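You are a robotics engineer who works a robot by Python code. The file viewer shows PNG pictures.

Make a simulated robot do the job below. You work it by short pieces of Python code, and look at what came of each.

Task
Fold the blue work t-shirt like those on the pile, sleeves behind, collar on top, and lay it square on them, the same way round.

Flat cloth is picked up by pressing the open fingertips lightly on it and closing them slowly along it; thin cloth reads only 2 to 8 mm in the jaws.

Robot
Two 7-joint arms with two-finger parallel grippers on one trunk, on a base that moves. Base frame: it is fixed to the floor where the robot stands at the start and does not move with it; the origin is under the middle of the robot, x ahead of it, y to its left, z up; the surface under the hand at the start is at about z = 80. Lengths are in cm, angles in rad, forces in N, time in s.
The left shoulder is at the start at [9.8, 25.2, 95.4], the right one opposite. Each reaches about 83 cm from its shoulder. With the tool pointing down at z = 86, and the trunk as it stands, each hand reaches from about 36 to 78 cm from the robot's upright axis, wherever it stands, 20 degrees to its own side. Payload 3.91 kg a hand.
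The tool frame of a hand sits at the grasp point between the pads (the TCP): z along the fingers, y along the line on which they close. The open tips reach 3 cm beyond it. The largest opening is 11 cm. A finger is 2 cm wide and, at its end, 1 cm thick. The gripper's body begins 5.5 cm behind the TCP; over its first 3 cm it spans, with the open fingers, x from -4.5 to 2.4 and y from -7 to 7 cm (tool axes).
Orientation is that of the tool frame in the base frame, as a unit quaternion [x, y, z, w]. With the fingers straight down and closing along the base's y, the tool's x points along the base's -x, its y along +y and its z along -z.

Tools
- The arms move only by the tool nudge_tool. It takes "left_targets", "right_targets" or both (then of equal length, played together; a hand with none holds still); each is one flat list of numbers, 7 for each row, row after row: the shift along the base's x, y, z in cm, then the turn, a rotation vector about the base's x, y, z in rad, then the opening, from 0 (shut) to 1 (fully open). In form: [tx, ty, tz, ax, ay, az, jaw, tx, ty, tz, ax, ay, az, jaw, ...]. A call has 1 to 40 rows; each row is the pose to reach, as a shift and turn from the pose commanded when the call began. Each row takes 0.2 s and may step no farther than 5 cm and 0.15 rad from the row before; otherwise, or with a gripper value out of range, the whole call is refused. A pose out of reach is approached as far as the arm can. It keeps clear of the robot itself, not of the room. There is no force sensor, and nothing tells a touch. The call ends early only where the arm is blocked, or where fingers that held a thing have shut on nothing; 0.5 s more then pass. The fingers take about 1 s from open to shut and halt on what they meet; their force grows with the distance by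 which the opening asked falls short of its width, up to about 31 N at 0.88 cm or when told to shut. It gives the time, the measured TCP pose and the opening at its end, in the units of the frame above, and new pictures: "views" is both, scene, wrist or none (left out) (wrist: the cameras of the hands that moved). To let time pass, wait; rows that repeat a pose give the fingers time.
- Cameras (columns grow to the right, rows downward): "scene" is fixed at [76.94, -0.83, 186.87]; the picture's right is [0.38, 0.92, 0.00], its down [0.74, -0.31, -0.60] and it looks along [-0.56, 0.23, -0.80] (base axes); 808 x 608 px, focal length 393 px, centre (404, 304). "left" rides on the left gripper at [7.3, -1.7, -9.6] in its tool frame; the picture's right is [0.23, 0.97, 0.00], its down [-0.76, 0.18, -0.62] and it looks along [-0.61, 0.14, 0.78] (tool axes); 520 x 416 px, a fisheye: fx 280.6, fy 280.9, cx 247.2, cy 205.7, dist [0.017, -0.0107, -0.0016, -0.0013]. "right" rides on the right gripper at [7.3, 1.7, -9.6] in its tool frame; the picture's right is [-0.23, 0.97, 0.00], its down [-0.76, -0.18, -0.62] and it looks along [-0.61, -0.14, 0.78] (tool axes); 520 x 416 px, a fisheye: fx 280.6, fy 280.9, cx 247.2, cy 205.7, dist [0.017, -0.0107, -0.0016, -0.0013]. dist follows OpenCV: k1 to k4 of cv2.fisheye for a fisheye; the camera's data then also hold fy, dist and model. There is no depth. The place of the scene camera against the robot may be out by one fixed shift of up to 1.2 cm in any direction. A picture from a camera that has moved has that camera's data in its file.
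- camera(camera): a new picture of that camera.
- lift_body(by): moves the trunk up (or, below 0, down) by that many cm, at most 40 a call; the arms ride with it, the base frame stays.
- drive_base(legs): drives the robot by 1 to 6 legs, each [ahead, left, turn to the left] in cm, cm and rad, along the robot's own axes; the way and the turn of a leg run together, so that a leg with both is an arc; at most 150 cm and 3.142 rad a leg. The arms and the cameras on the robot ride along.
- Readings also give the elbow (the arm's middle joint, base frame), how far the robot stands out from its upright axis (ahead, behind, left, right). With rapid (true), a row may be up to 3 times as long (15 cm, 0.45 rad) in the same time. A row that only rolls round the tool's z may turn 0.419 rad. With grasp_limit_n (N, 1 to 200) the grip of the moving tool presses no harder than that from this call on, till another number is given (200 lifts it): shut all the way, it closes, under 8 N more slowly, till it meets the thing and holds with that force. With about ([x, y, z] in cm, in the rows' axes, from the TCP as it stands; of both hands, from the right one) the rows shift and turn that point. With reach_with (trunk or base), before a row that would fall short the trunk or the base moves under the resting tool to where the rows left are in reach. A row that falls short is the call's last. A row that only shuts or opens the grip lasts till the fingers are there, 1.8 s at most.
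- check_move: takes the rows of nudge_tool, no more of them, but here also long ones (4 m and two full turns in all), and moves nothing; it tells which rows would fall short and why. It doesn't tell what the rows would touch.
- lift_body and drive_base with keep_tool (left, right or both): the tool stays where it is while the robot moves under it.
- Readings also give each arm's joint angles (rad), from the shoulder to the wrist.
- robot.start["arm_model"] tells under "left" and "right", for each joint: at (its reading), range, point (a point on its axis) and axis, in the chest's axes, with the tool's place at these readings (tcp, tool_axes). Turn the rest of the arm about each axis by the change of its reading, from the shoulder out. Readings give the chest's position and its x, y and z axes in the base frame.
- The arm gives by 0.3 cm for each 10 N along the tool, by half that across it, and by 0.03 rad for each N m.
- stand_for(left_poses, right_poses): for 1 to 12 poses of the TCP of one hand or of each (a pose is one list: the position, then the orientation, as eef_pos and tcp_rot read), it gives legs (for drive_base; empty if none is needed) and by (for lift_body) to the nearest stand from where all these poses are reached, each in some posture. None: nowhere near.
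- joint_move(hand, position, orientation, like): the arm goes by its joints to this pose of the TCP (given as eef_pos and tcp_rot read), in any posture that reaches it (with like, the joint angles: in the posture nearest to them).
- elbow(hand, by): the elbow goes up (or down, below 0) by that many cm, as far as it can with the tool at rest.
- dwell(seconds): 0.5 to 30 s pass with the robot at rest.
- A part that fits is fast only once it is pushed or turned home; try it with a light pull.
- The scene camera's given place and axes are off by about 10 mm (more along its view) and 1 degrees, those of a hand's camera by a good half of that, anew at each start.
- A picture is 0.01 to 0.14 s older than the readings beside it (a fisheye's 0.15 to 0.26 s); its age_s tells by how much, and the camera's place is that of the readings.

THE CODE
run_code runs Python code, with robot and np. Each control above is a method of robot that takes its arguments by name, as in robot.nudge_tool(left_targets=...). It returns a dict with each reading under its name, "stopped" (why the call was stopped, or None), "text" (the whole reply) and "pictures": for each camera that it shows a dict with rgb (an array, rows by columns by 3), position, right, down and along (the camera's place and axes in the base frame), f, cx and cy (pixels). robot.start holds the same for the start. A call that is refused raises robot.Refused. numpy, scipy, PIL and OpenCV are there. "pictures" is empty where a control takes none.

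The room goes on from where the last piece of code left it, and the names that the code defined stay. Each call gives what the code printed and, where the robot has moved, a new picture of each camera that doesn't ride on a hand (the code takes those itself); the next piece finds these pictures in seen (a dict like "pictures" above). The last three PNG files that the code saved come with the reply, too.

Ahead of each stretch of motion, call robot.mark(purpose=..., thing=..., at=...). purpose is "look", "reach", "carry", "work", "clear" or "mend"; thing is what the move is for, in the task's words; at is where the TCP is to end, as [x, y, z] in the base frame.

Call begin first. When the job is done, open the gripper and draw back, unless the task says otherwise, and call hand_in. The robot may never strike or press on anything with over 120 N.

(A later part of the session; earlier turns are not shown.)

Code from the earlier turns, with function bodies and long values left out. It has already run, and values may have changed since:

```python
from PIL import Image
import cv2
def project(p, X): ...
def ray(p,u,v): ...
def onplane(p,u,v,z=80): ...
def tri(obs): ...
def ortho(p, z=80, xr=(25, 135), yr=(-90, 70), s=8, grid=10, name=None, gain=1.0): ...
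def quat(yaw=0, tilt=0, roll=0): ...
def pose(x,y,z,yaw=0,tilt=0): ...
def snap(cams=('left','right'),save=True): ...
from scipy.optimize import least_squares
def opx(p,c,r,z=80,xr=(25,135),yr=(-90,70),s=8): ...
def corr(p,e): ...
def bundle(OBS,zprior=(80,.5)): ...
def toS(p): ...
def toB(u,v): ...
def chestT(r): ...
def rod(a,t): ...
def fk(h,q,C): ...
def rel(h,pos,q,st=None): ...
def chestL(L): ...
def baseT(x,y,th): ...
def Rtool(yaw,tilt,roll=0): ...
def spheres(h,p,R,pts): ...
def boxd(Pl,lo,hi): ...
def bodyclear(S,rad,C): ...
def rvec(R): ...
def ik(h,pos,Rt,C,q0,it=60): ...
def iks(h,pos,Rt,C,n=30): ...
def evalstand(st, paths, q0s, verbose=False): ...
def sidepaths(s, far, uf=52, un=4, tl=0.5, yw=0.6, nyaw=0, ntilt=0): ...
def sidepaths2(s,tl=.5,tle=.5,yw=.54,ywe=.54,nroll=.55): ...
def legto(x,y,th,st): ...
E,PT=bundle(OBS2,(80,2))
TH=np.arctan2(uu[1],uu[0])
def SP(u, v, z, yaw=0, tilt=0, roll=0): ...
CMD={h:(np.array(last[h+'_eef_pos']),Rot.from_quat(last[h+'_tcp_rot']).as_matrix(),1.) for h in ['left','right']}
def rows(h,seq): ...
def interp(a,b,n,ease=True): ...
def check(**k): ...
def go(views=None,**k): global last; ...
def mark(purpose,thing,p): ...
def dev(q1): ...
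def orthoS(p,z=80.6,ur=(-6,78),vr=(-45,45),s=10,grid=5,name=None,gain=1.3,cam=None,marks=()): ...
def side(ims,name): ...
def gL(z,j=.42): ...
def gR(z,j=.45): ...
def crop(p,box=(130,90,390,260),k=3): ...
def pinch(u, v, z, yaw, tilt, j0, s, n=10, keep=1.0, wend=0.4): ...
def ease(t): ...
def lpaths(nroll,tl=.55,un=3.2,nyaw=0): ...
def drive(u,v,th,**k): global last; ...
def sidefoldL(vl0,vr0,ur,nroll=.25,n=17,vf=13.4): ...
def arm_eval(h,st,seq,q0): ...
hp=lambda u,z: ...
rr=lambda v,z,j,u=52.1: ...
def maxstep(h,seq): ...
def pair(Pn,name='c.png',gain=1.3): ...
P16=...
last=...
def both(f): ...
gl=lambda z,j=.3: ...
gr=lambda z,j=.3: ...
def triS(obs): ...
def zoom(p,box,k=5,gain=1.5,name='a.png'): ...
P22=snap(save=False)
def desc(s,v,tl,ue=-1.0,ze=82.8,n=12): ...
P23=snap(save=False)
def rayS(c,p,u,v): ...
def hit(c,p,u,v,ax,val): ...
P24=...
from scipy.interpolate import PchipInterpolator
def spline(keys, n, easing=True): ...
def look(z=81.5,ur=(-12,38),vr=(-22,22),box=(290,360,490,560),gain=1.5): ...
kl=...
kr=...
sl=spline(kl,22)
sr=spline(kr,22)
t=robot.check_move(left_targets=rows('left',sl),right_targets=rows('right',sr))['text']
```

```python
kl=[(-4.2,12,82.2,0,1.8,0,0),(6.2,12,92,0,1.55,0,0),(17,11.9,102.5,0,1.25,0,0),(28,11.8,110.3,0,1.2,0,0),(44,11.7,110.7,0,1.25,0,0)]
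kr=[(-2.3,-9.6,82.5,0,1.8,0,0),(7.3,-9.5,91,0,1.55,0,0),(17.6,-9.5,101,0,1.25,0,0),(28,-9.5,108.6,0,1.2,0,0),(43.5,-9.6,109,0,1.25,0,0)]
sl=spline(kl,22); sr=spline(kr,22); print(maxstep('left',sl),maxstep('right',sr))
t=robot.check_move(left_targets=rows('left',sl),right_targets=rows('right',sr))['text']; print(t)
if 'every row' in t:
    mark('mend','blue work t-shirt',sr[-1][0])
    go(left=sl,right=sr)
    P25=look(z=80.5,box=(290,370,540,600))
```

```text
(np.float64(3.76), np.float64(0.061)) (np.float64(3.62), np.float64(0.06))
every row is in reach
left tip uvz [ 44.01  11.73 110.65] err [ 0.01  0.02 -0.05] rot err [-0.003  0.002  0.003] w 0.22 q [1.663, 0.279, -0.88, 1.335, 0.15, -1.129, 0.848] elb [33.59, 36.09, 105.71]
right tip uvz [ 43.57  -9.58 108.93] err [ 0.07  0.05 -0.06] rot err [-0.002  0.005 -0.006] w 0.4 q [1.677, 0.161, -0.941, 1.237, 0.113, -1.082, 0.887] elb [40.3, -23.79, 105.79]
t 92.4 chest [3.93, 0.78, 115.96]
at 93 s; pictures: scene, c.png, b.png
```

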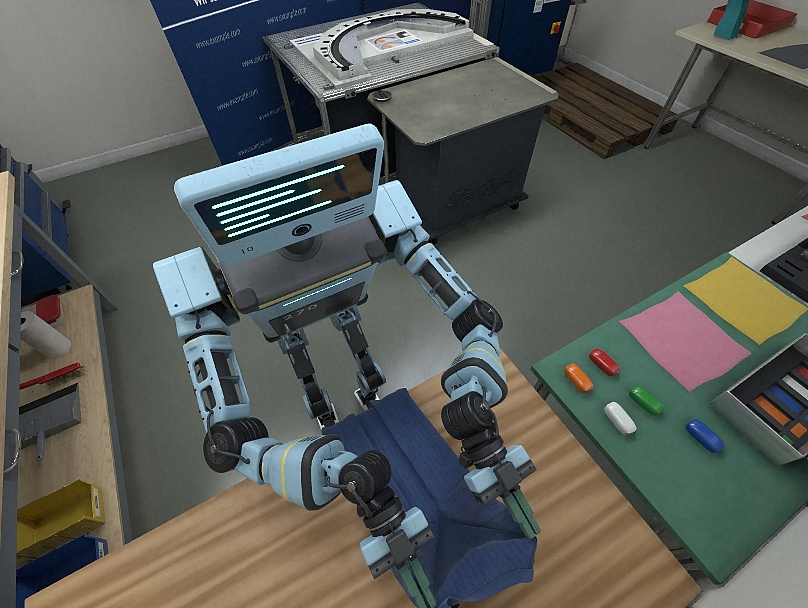

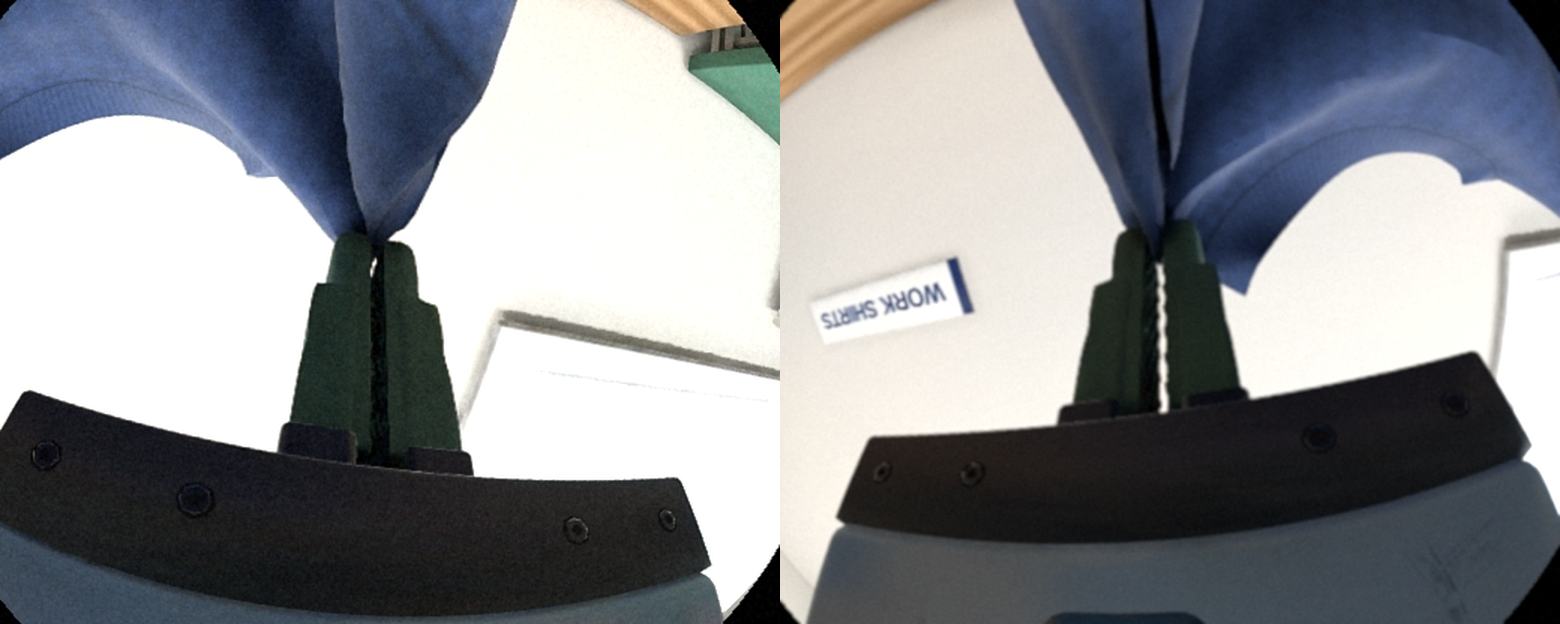

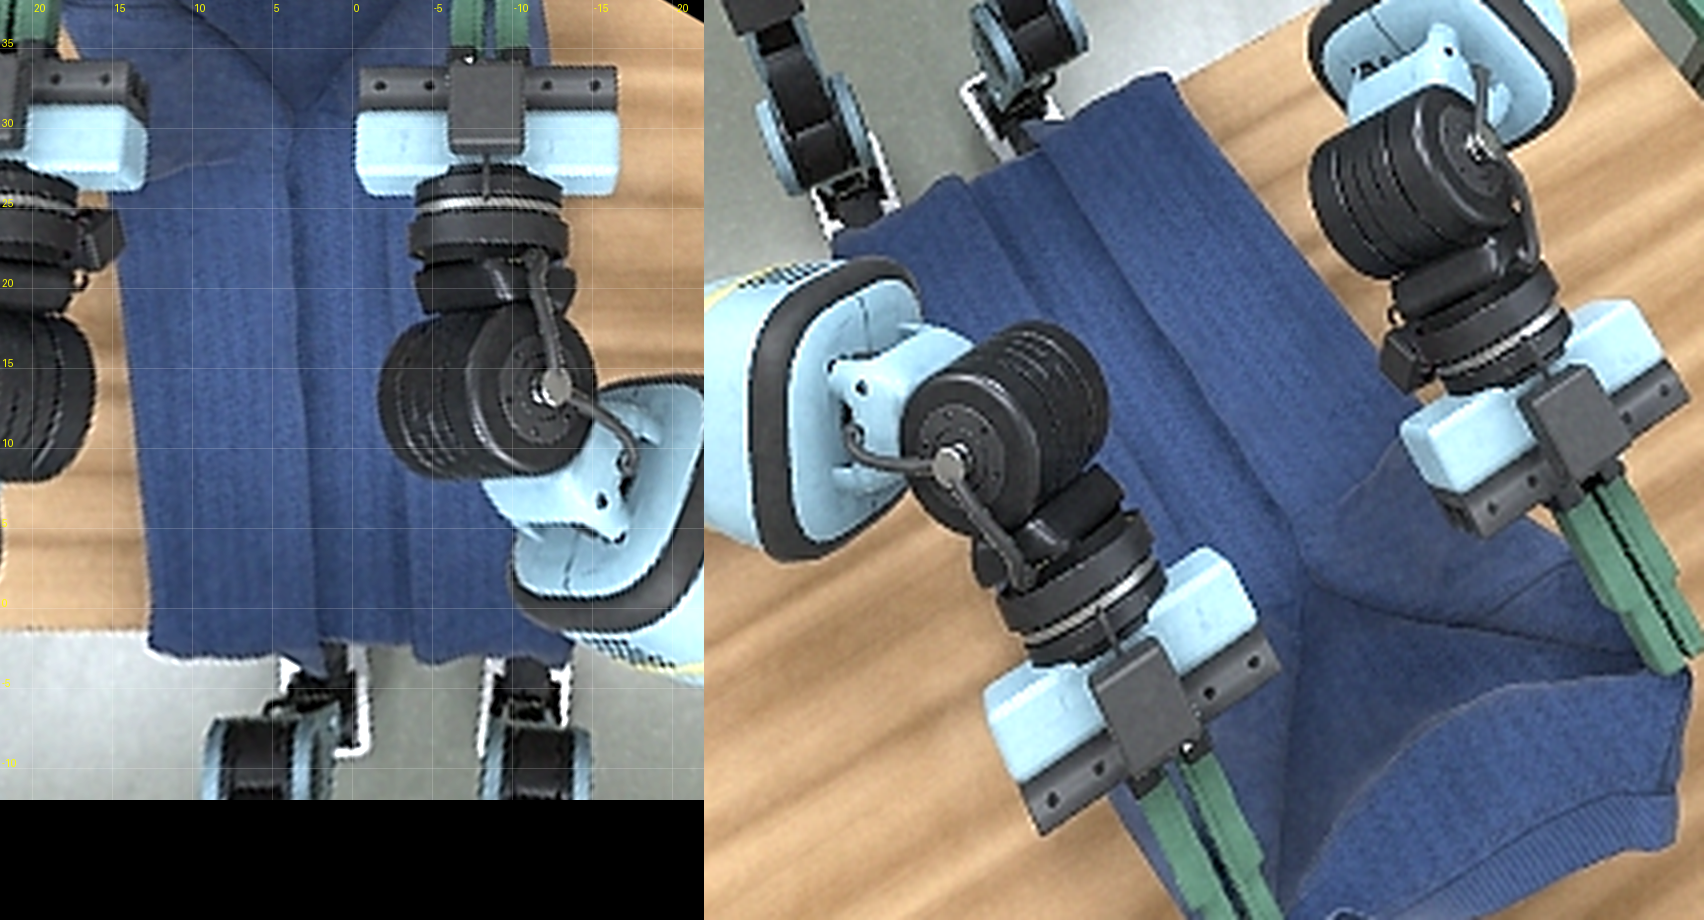

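```python
sl=interp(CMD['left'],SP(47.5,11.6,110.7,0,1.28)+(0,),4); sr=interp(CMD['right'],SP(47,-9.7,109,0,1.28)+(0,),4)
t=robot.check_move(left_targets=rows('left',sl),right_targets=rows('right',sr))['text']; print(t)
if 'every row' in t:
    go(left=sl,right=sr)
    P26=snap(save=False); P26['scene']=robot.camera(camera='scene')['pictures']['scene']
    side([orthoS(Pn['scene'],cam='scene',z=80.5,vr=(-18,18),ur=(-9,15),s=20,gain=1.8) for Pn in (P25,P26)],'a.png')
    side([orthoS(Pn['scene'],cam='scene',z=80.5,vr=(-18,18),ur=(-9,15),s=20,gain=1.8) for Pn in (P16,P22)],'b.png')
```

```text
every row is in reach
left tip uvz [ 47.51  11.62 110.64] err [ 0.01  0.01 -0.05] rot err [-0.002  0.002  0.005] w 0.22 q [1.705, 0.213, -0.878, 1.134, 0.124, -0.988, 0.831] elb [34.6, 33.99, 106.9]
right tip uvz [ 46.98  -9.65 108.95] err [-0.03  0.05 -0.04] rot err [-0.004  0.002 -0.002] w 0.4 q [1.721, 0.094, -0.935, 1.028, 0.087, -0.932, 0.874] elb [40.6, -21.6, 107.12]
t 93.9 chest [3.91, 0.79, 115.97]
at 94 s; pictures: scene, a.png, b.png
```

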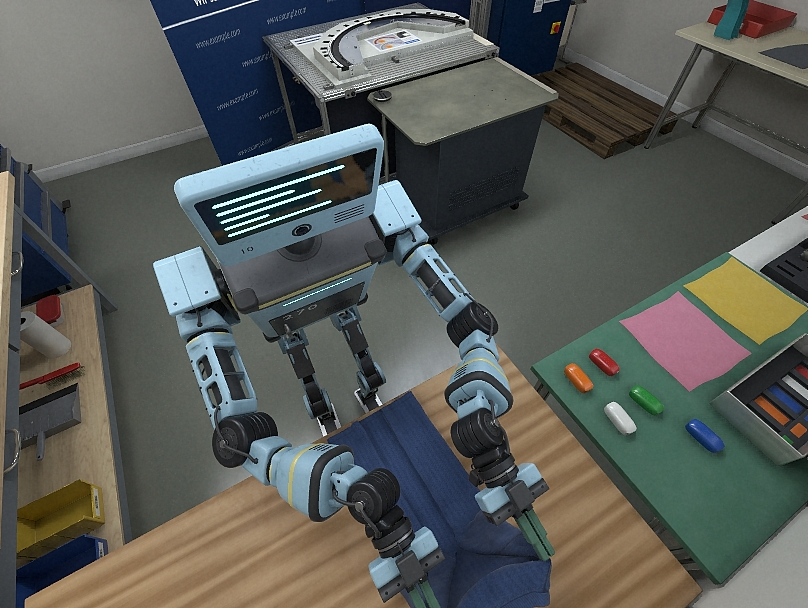

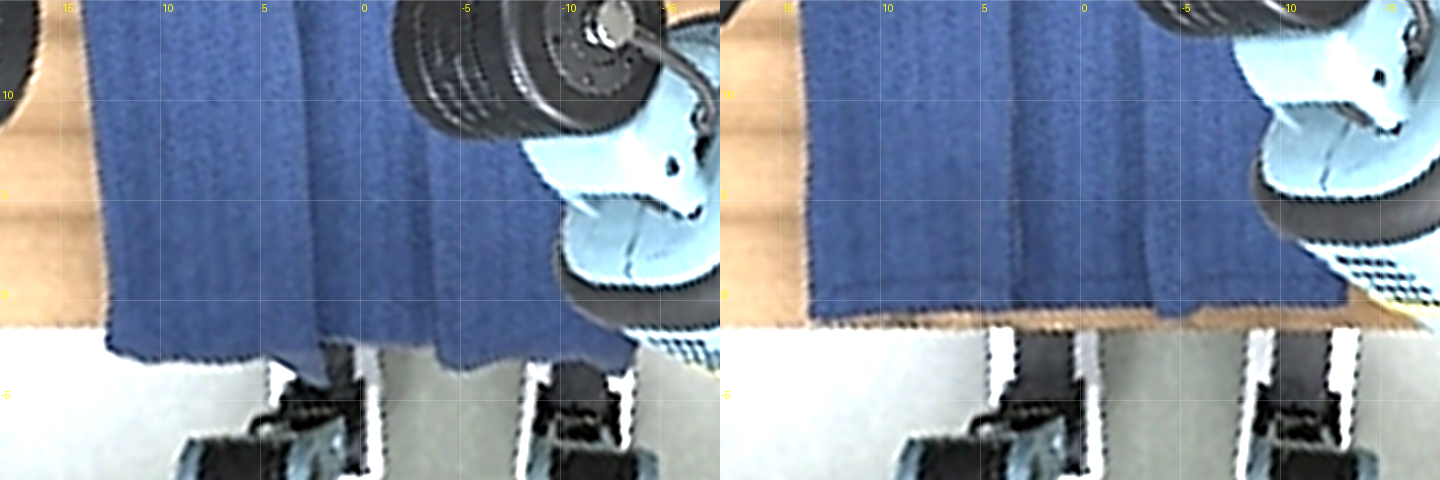

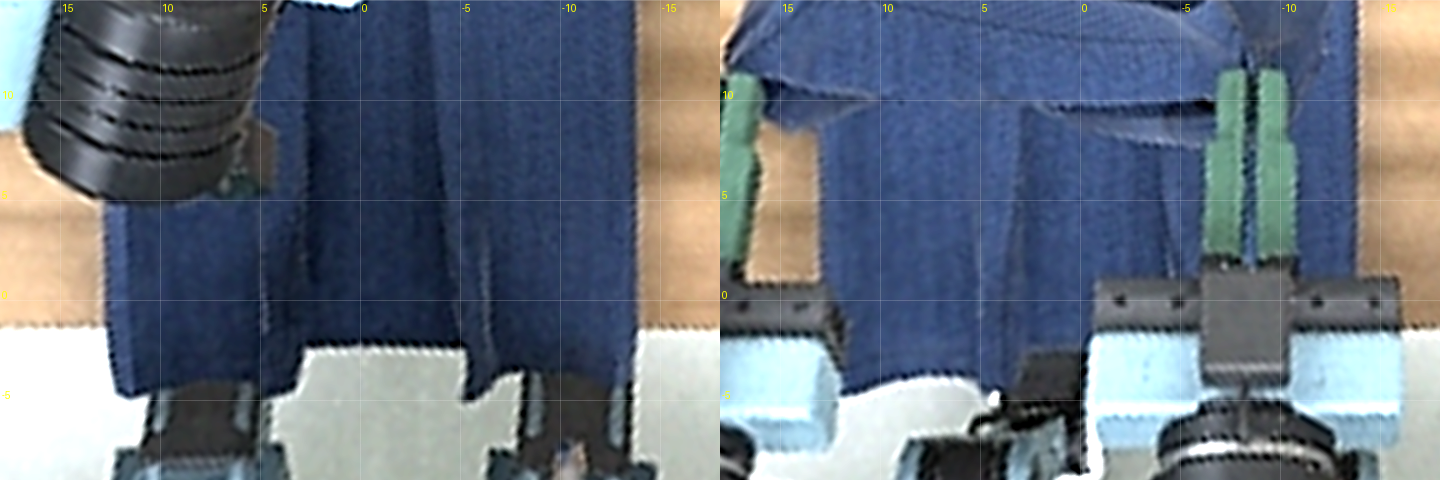

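```python
ub,vb=toS(last['robot x, y, heading']); hd=last['robot x, y, heading'][2]-TH
mark('work','shoulders of the blue work t-shirt',SP(-2,-9.6,82.5,0,1.8)[0])
drive(ub-22,vb,hd)
def uvz(h): 
    p,R,_=CMD[h]; t=p+3*R[:,2]; return np.r_[toS(t),t[2]]
a,b=uvz('left'),uvz('right')
kl=[(*a,0,1.28,0,0),(19.6,11.9,109.3,0,1.35,0,0),(16.0,12.0,104.4,0,1.45,0,0)]
kr=[(*b,0,1.28,0,0),(20.2,-9.4,107.7,0,1.35,0,0),(16.8,-9.3,102.9,0,1.45,0,0)]
sl=spline(kl,6); sr=spline(kr,6); print(maxstep('left',sl),maxstep('right',sr))
go(left=sl,right=sr)
P27=look(z=82,box=(290,370,500,570))
```

```text
leg [-21.99320778086088, -0.5466365409304025, 0.0]
left tip uvz [ 25.85  11.55 110.63] w 0.22
right tip uvz [ 25.27  -9.75 108.9 ] w 0.4
base uv [-57.52170633   0.32238497] -0.03184967288923124 t 96.8
(np.float64(2.35), np.float64(0.034)) (np.float64(2.05), np.float64(0.033))
left tip uvz [ 15.89  11.99 104.44] err [-0.11 -0.02  0.05] rot err [-0.001  0.002 -0.   ] w 0.22 q [1.372, 0.398, -0.908, 1.672, -0.229, -1.091, 1.073] elb [6.9, 36.6, 97.59]
right tip uvz [ 16.76  -9.23 102.92] err [-0.05  0.06  0.02] rot err [-0.001 -0.    -0.   ] w 0.4 q [1.421, 0.255, -0.99, 1.506, -0.286, -1.026, 1.127] elb [15.19, -30.01, 97.99]
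t 98.7 chest [-17.63, -1.9, 115.89]
at 99 s; pictures: scene, c.png, b.png
```

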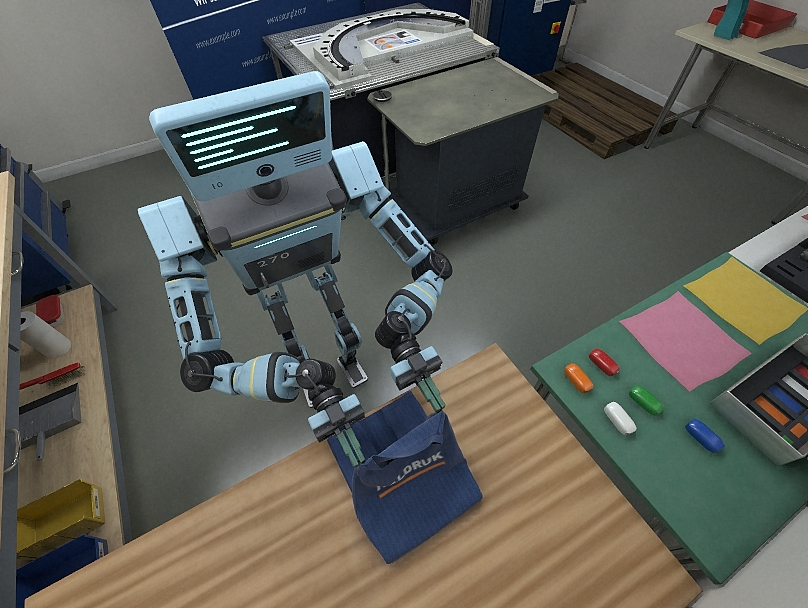

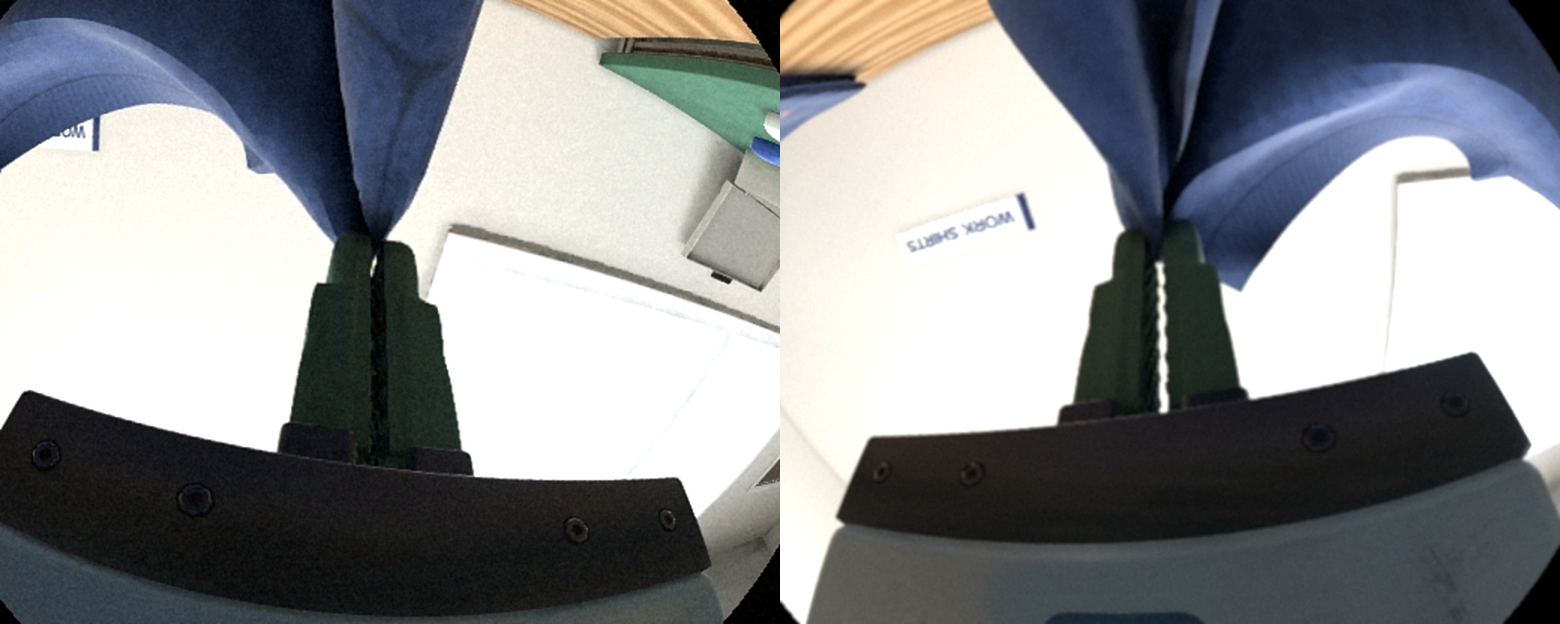

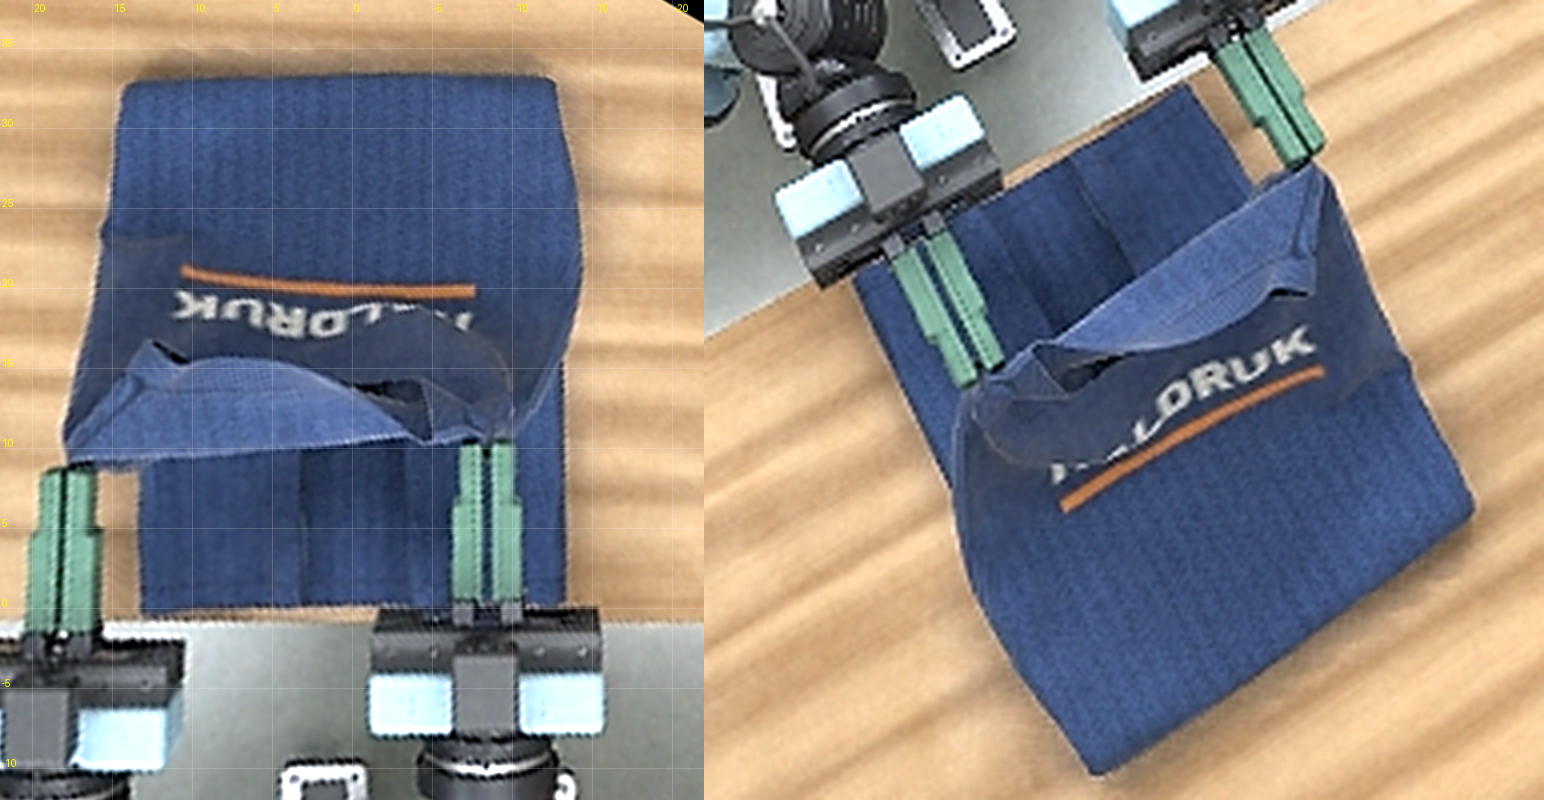

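```python
kl=[(16,12,104.4,0,1.45,0,0),(7,12.1,93,0,1.58,0,0),(0.3,12.2,84.6,0,1.78,0,0),(-2.2,12.2,82.8,0,1.8,0,0)]
kr=[(16.8,-9.3,102.9,0,1.45,0,0),(8.3,-9.3,92.2,0,1.58,0,0),(1.9,-9.4,84.5,0,1.78,0,0),(-.5,-9.4,83.0,0,1.8,0,0)]
sl=spline(kl,13); sr=spline(kr,13); print(maxstep('left',sl),maxstep('right',sr))
t=robot.check_move(left_targets=rows('left',sl),right_targets=rows('right',sr))['text']; print(t)
if 'every row' in t:
    go(left=sl,right=sr)
    P28=look()
```

```text
(np.float64(2.54), np.float64(0.047)) (np.float64(2.39), np.float64(0.046))
every row is in reach
left tip uvz [-2.29 12.22 82.84] err [-0.09  0.02  0.04] rot err [ 0.001  0.002 -0.001] w 0.22 q [0.778, 0.475, -1.154, 1.651, -1.414, -1.147, 1.899] elb [-8.39, 37.1, 86.4]
right tip uvz [-0.52 -9.48 83.04] err [-0.01 -0.08  0.04] rot err [-0.004 -0.001 -0.   ] w 0.4 q [0.874, 0.349, -1.215, 1.52, -1.398, -1.114, 1.904] elb [1.8, -34.11, 86.3]
t 102.1 chest [-17.68, -1.93, 116.01]
at 102 s; pictures: scene, c.png, b.png
```

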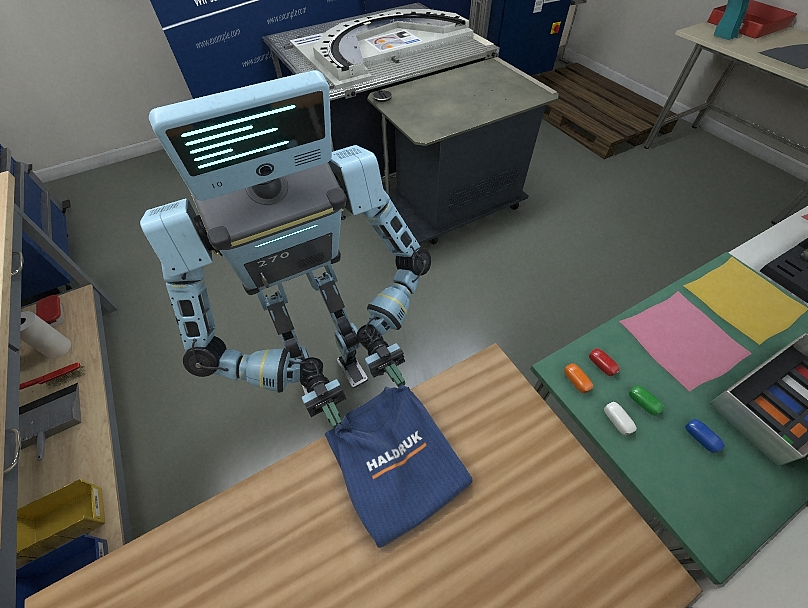

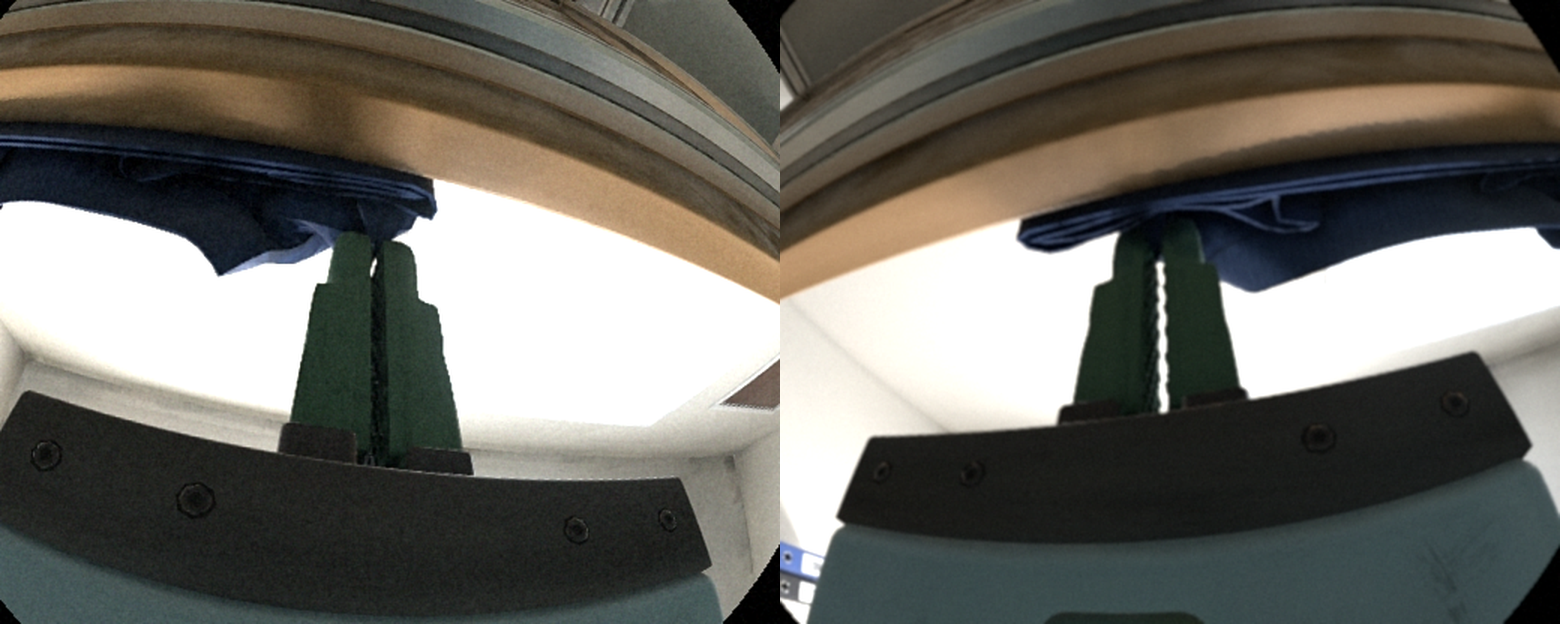

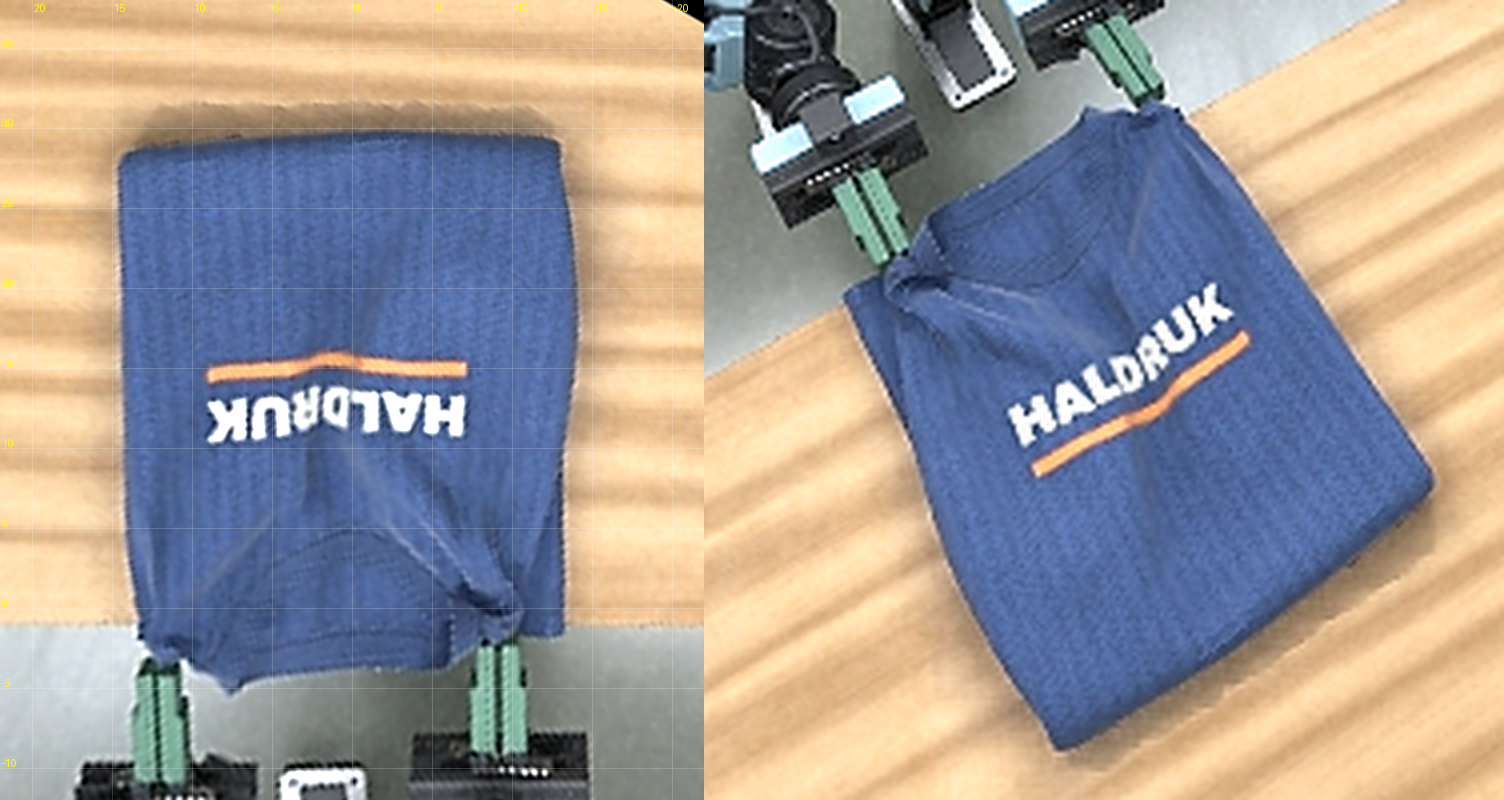

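```python
sl=interp(CMD['left'],SP(-4.2,12.2,82.4,0,1.8)+(0,),3); sr=interp(CMD['right'],SP(-2.8,-9.9,82.6,0,1.8)+(0,),3)
go(left=sl,right=sr)
P29=snap(save=False); pair(P29,'a.png',1.5)
mark('clear','blue work t-shirt',SP(-10,-10,82.5,0,1.7)[0])
sl=[SP(-4.2,12.3,82.4,0,1.8)+(.1,),SP(-4.3,12.5,82.4,0,1.8)+(.2,),SP(-5,12.7,82.4,0,1.8)+(.28,)]
sr=[SP(-2.8,-10.1,82.6,0,1.8)+(.1,),SP(-2.9,-10.5,82.6,0,1.8)+(.2,),SP(-3.6,-10.8,82.6,0,1.8)+(.28,)]
sl+=interp(sl[-1],SP(-11,13,82.5,0,1.7)+(.35,),3); sr+=interp(sr[-1],SP(-10.5,-12,82.5,0,1.7)+(.35,),3)
print(maxstep('left',sl),maxstep('right',sr))
go(left=sl,right=sr)
P30=look()
```

```text
left tip uvz [-4.23 12.19 82.5 ] err [-0.03 -0.01  0.1 ] rot err [ 0.001  0.002 -0.001] w 0.22 q [0.742, 0.487, -1.162, 1.691, -1.435, -1.171, 1.885] elb [-9.5, 37.38, 86.1]
right tip uvz [-2.84 -9.9  82.62] err [-0.04 -0.    0.02] rot err [-0.004 -0.001 -0.   ] w 0.4 q [0.845, 0.386, -1.243, 1.583, -1.407, -1.154, 1.892] elb [0.81, -35.41, 86.0]
t 103.2 chest [-17.65, -1.9, 115.92]
(np.float64(2.53), np.float64(0.042)) (np.float64(2.94), np.float64(0.042))
left tip uvz [-11.05  13.04  82.5 ] err [-0.05  0.02  0.01] rot err [0.004 0.002 0.004] w 3.89 q [0.609, 0.578, -1.189, 1.927, -1.386, -1.241, 1.742] elb [-14.0, 39.71, 86.31]
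right tip uvz [-10.51 -12.01  82.52] err [-0.01 -0.02  0.02] rot err [-0.002 -0.001  0.004] w 3.89 q [0.696, 0.529, -1.26, 1.874, -1.356, -1.216, 1.751] elb [-3.59, -40.29, 86.09]
t 105.2 chest [-17.65, -1.9, 115.97]
at 106 s; pictures: scene, a.png, c.png, b.png
```

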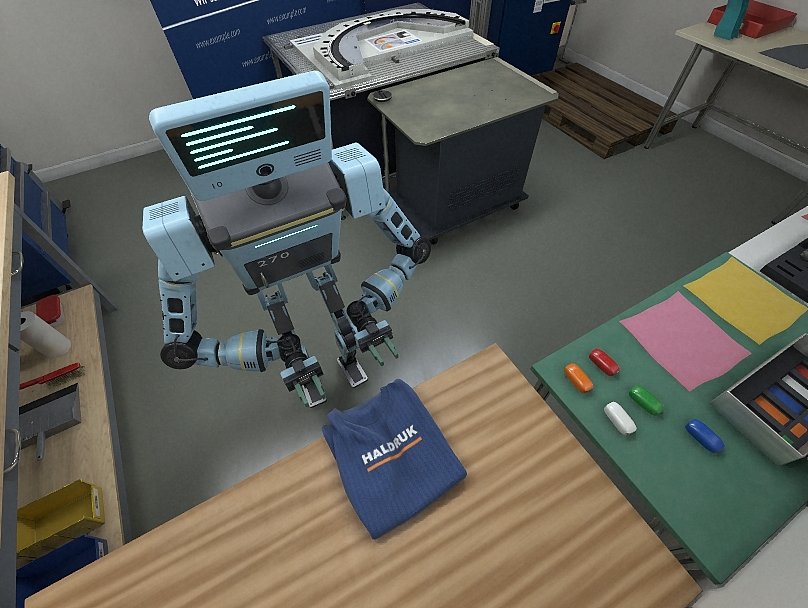

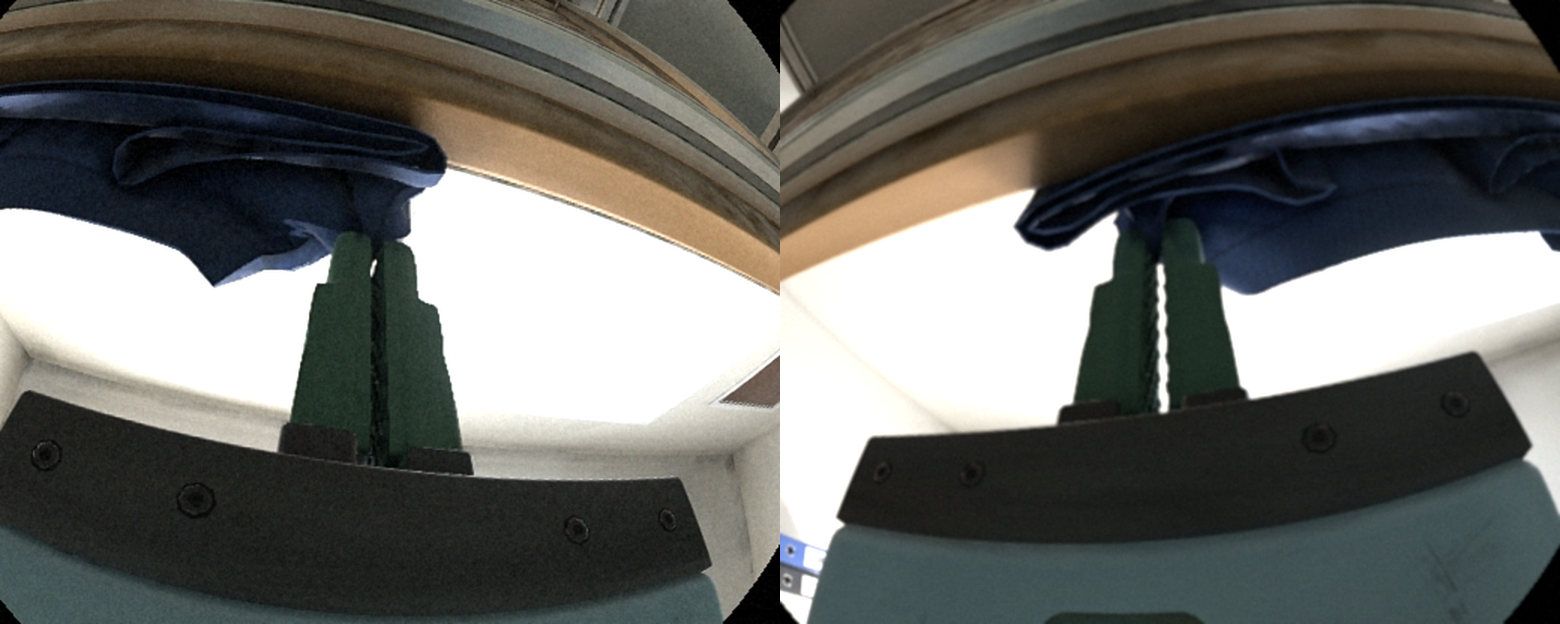

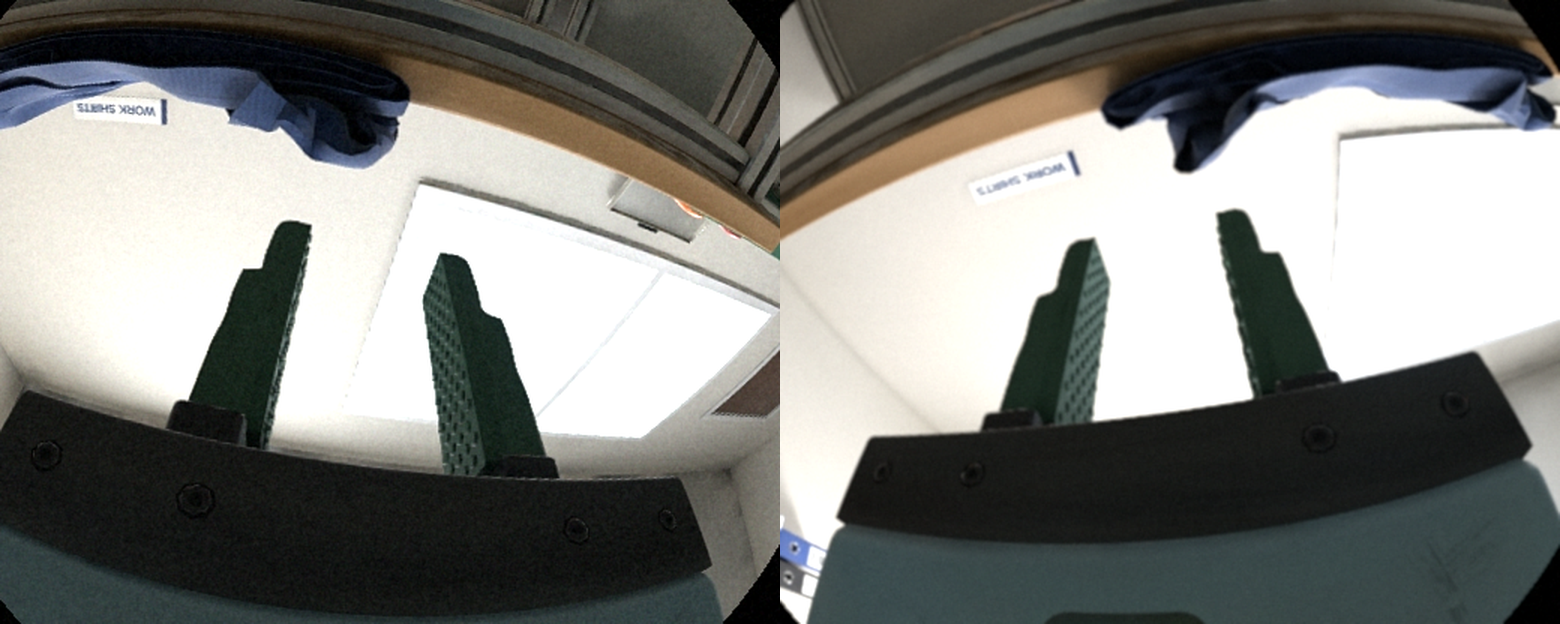

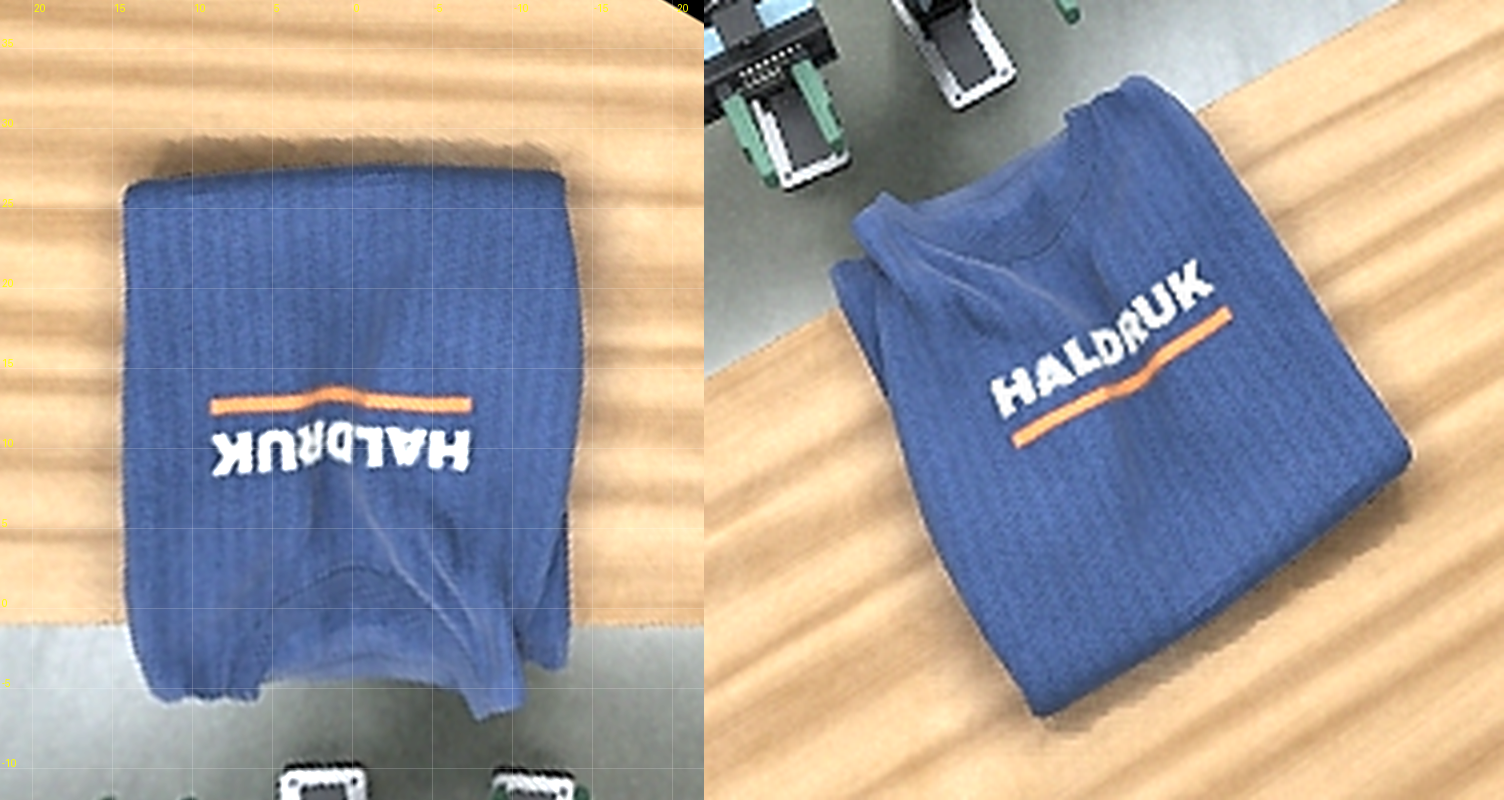

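```python
cl=lambda u,z,j,v=10.4: SP(u,v,z,0,np.pi/2,np.pi/2)+(j,)
cr=lambda u,z,j,v=-9.3: SP(u,v,z,0,np.pi/2,-np.pi/2)+(j,)
sl=interp(CMD['left'],cl(-9,81,.8),12,ease=False); sr=interp(CMD['right'],cr(-9,81,.8),12,ease=False)
print(maxstep('left',sl),maxstep('right',sr))
t=robot.check_move(left_targets=rows('left',sl+[cl(-1.8,81,.8)]),right_targets=rows('right',sr+[cr(-1.8,81,.8)]))['text']; print(t)
if 'every row' in t:
    mark('reach','folded blue work t-shirt',cr(-1.8,81,0)[0])
    go(left=sl,right=sr)
    P31=snap(save=False)
    def upright(p,c,ur=70,W=900,H=560,f=520,yaw=0,pitch=0,gain=1.6):
        q=corr(p,E[c]); Rv=rod([0,0,1],TH+yaw)@rod([0,1,0],pitch)
        X,Y=np.meshgrid((np.arange(W)-W/2)/f,(np.arange(H)-H/2)/f)
        D=np.stack([np.ones_like(X),-X,-Y],-1)@Rv.T
        uv=project(q,q['position']+D*50).astype(np.float32)
        return Image.fromarray(np.clip(cv2.remap(p['rgb'],uv[...,0],uv[...,1],cv2.INTER_CUBIC).astype(float)*gain,0,255).astype(np.uint8))
    side([upright(P31['left'],'left',yaw=-.55,W=800),upright(P31['right'],'right',yaw=.55,W=800)],'a.png')
    print(rayS('left',P31['left'],0,0)[0],rayS('right',P31['right'],0,0)[0])
```

```text
(np.float64(0.29), np.float64(0.131)) (np.float64(0.27), np.float64(0.131))
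every row is in reach
left tip uvz [-9.1  10.4  81.03] err [-0.1  -0.01  0.03] rot err [ 0.007 -0.001  0.   ] w 8.78 q [0.747, 0.531, -1.293, 1.902, -1.164, -1.299, 0.091] elb [-9.99, 38.6, 86.61]
right tip uvz [-9.05 -9.33 81.  ] err [-0.05 -0.03  0.  ] rot err [-0.002 -0.    -0.001] w 8.78 q [0.848, 0.476, -1.398, 1.854, -1.117, -1.314, 0.108] elb [0.4, -38.2, 86.9]
t 108.5 chest [-17.66, -1.93, 115.97]
[-21.12271895  17.26911462  79.35444983] [-22.01756315 -16.34936543  79.54440462]
at 109 s; pictures: scene, a.png
```

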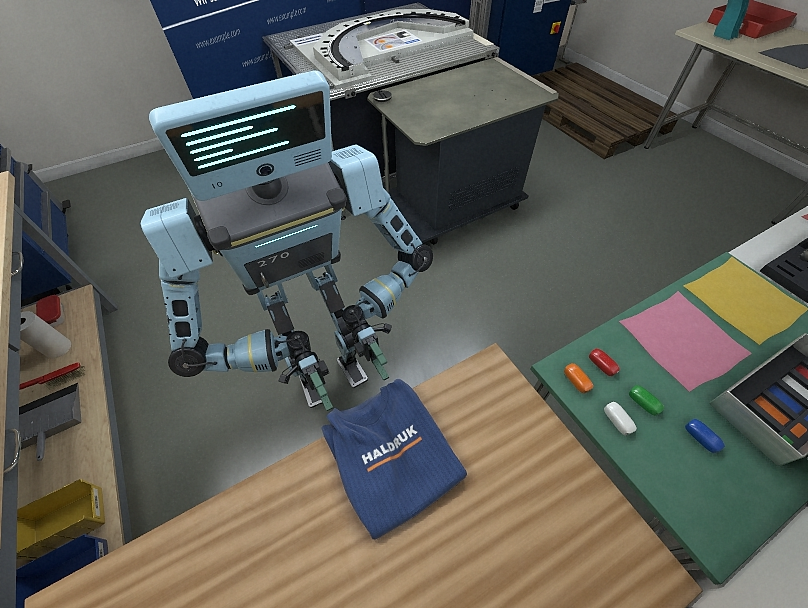

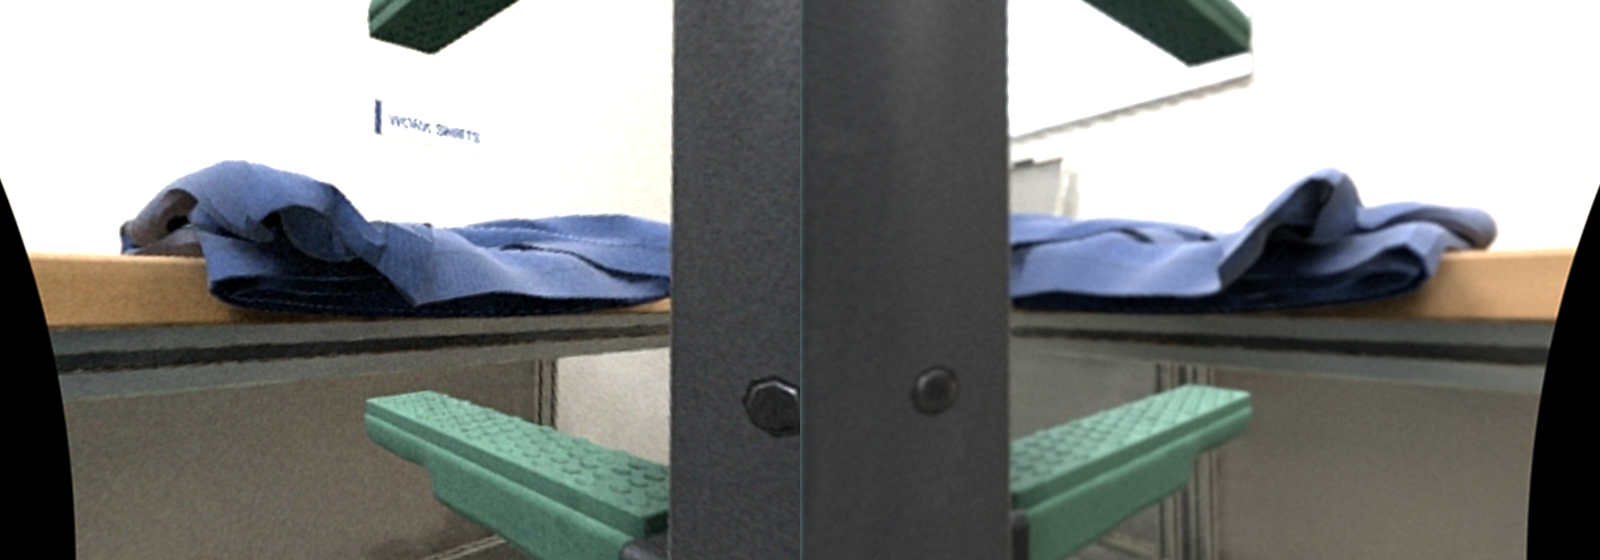

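```python
def edgepts(p,cols,r0,r1):
    out=[]
    for c in cols:
        col=p['rgb'][r0:r1,c-1:c+2].astype(float).mean(1); sat=(col[:,0]-col[:,2])/(col.sum(1)+1)
        b=col[:,2]; g=np.diff(b); k=np.argmax(g); w=np.clip(g[k-2:k+3],0,None); out.append((c,r0+k+.5+(w@np.arange(-2,3))/w.sum()))
    return out
for h,c29,c30 in (('left',[330,360,390,420],[300,320,340,360]),('right',[60,90,120,140],[60,100,140,180])):
    obs=[(Pn[h],uv) for Pn,cs,(a,b) in ((P29,c29,(90,200)),(P23,[330,360,390,420] if h=='left' else [40,60,80,100],(110,220)),(P30,c30,(50,150))) for uv in edgepts(Pn[h],cs,a,b)]
    def f(x): return [(hit_(h,p,*uv,x[0])-x[1]) for p,uv in obs]
    def hit_(c,p,u,v,u0):
        o,d=rayS(c,p,u,v); return (o+d*(u0-o[0])/d[0])[2]
    s=least_squares(f,[-1.3,80],loss='soft_l1',f_scale=.1); print(h,s.x,np.round(s.fun,2))
```

```text
left [ 30.90082091 100.71858909] [-2.25 -2.29 -2.28 -2.31  0.03  0.04  0.07  0.04  0.07  0.06  0.09  0.08]
right [-1.16889338 80.21363003] [ 0.06  0.05  0.05  0.03 -0.06 -0.05 -0.05 -0.06 -0.02 -0.01  2.94 -0.05]
at 109 s; pictures: none, as the robot has not moved
```

```python
h='left'
for nm,Pn,cs,(a,b) in (('29',P29,[330,360,390,420],(90,200)),('23',P23,[330,360,390,420],(110,220)),('30',P30,[300,320,340,360],(50,150))):
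    e=edgepts(Pn[h],cs,a,b); print(nm,np.round(e,1).tolist(),[[round(hit_(h,Pn[h],*uv,u0),2) for uv in e] for u0 in (-1.8,-1.3,-.8)])
```

```text
29 [[330.0, 121.1], [360.0, 130.3], [390.0, 140.5], [420.0, 151.7]] [[np.float64(80.15), np.float64(80.14), np.float64(80.14), np.float64(80.13)], [np.float64(80.43), np.float64(80.42), np.float64(80.42), np.float64(80.41)], [np.float64(80.71), np.float64(80.7), np.float64(80.7), np.float64(80.69)]]
23 [[330.0, 142.6], [360.0, 151.4], [390.0, 161.0], [420.0, 171.1]] [[np.float64(79.72), np.float64(79.72), np.float64(79.72), np.float64(79.72)], [np.float64(80.04), np.float64(80.04), np.float64(80.05), np.float64(80.04)], [np.float64(80.36), np.float64(80.36), np.float64(80.37), np.float64(80.36)]]
30 [[300.0, 127.3], [320.0, 132.6], [340.0, 138.2], [360.0, 144.1]] [[np.float64(84.36), np.float64(84.35), np.float64(84.36), np.float64(84.36)], [np.float64(84.61), np.float64(84.61), np.float64(84.61), np.float64(84.61)], [np.float64(84.86), np.float64(84.86), np.float64(84.87), np.float64(84.86)]]
at 109 s; pictures: none, as the robot has not moved
```

```python
sl=interp(CMD['left'],cl(-1.8,81,.72),5); sr=interp(CMD['right'],cr(-1.65,81,.72),5)
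for j in (.6,.48,.36,.24,.12,0,0):
    sl.append(cl(-1.8,80.9,j)); sr.append(cr(-1.65,80.9,j))
go(left=sl,right=sr)
P32=snap(save=False); P32['scene']=robot.camera(camera='scene')['pictures']['scene']
side([upright(P32['left'],'left',yaw=-.55,W=800),upright(P32['right'],'right',yaw=.55,W=800)],'a.png')
side([orthoS(P32['scene'],cam='scene',z=81.5,vr=(-22,22),ur=(-12,38),s=16,gain=1.5),orthoS(P16['right'],cam='right',z=83.5,vr=(-84,-40),ur=(17,67),s=16,gain=1.5)],'b.png')
```

```text
left tip uvz [-1.83 10.39 80.98] err [-0.03 -0.02  0.07] rot err [-0.003 -0.003  0.002] w 0.68 q [0.866, 0.478, -1.239, 1.735, -1.068, -1.182, 0.141] elb [-6.09, 37.4, 87.4]
right tip uvz [-1.7  -9.31 80.99] err [-0.05 -0.01  0.07] rot err [ 0.002 -0.006 -0.003] w 0.83 q [0.96, 0.415, -1.344, 1.669, -1.035, -1.192, 0.168] elb [3.79, -35.91, 88.0]
t 122.0 chest [-17.66, -1.93, 115.98]
at 122 s; pictures: scene, a.png, b.png
```

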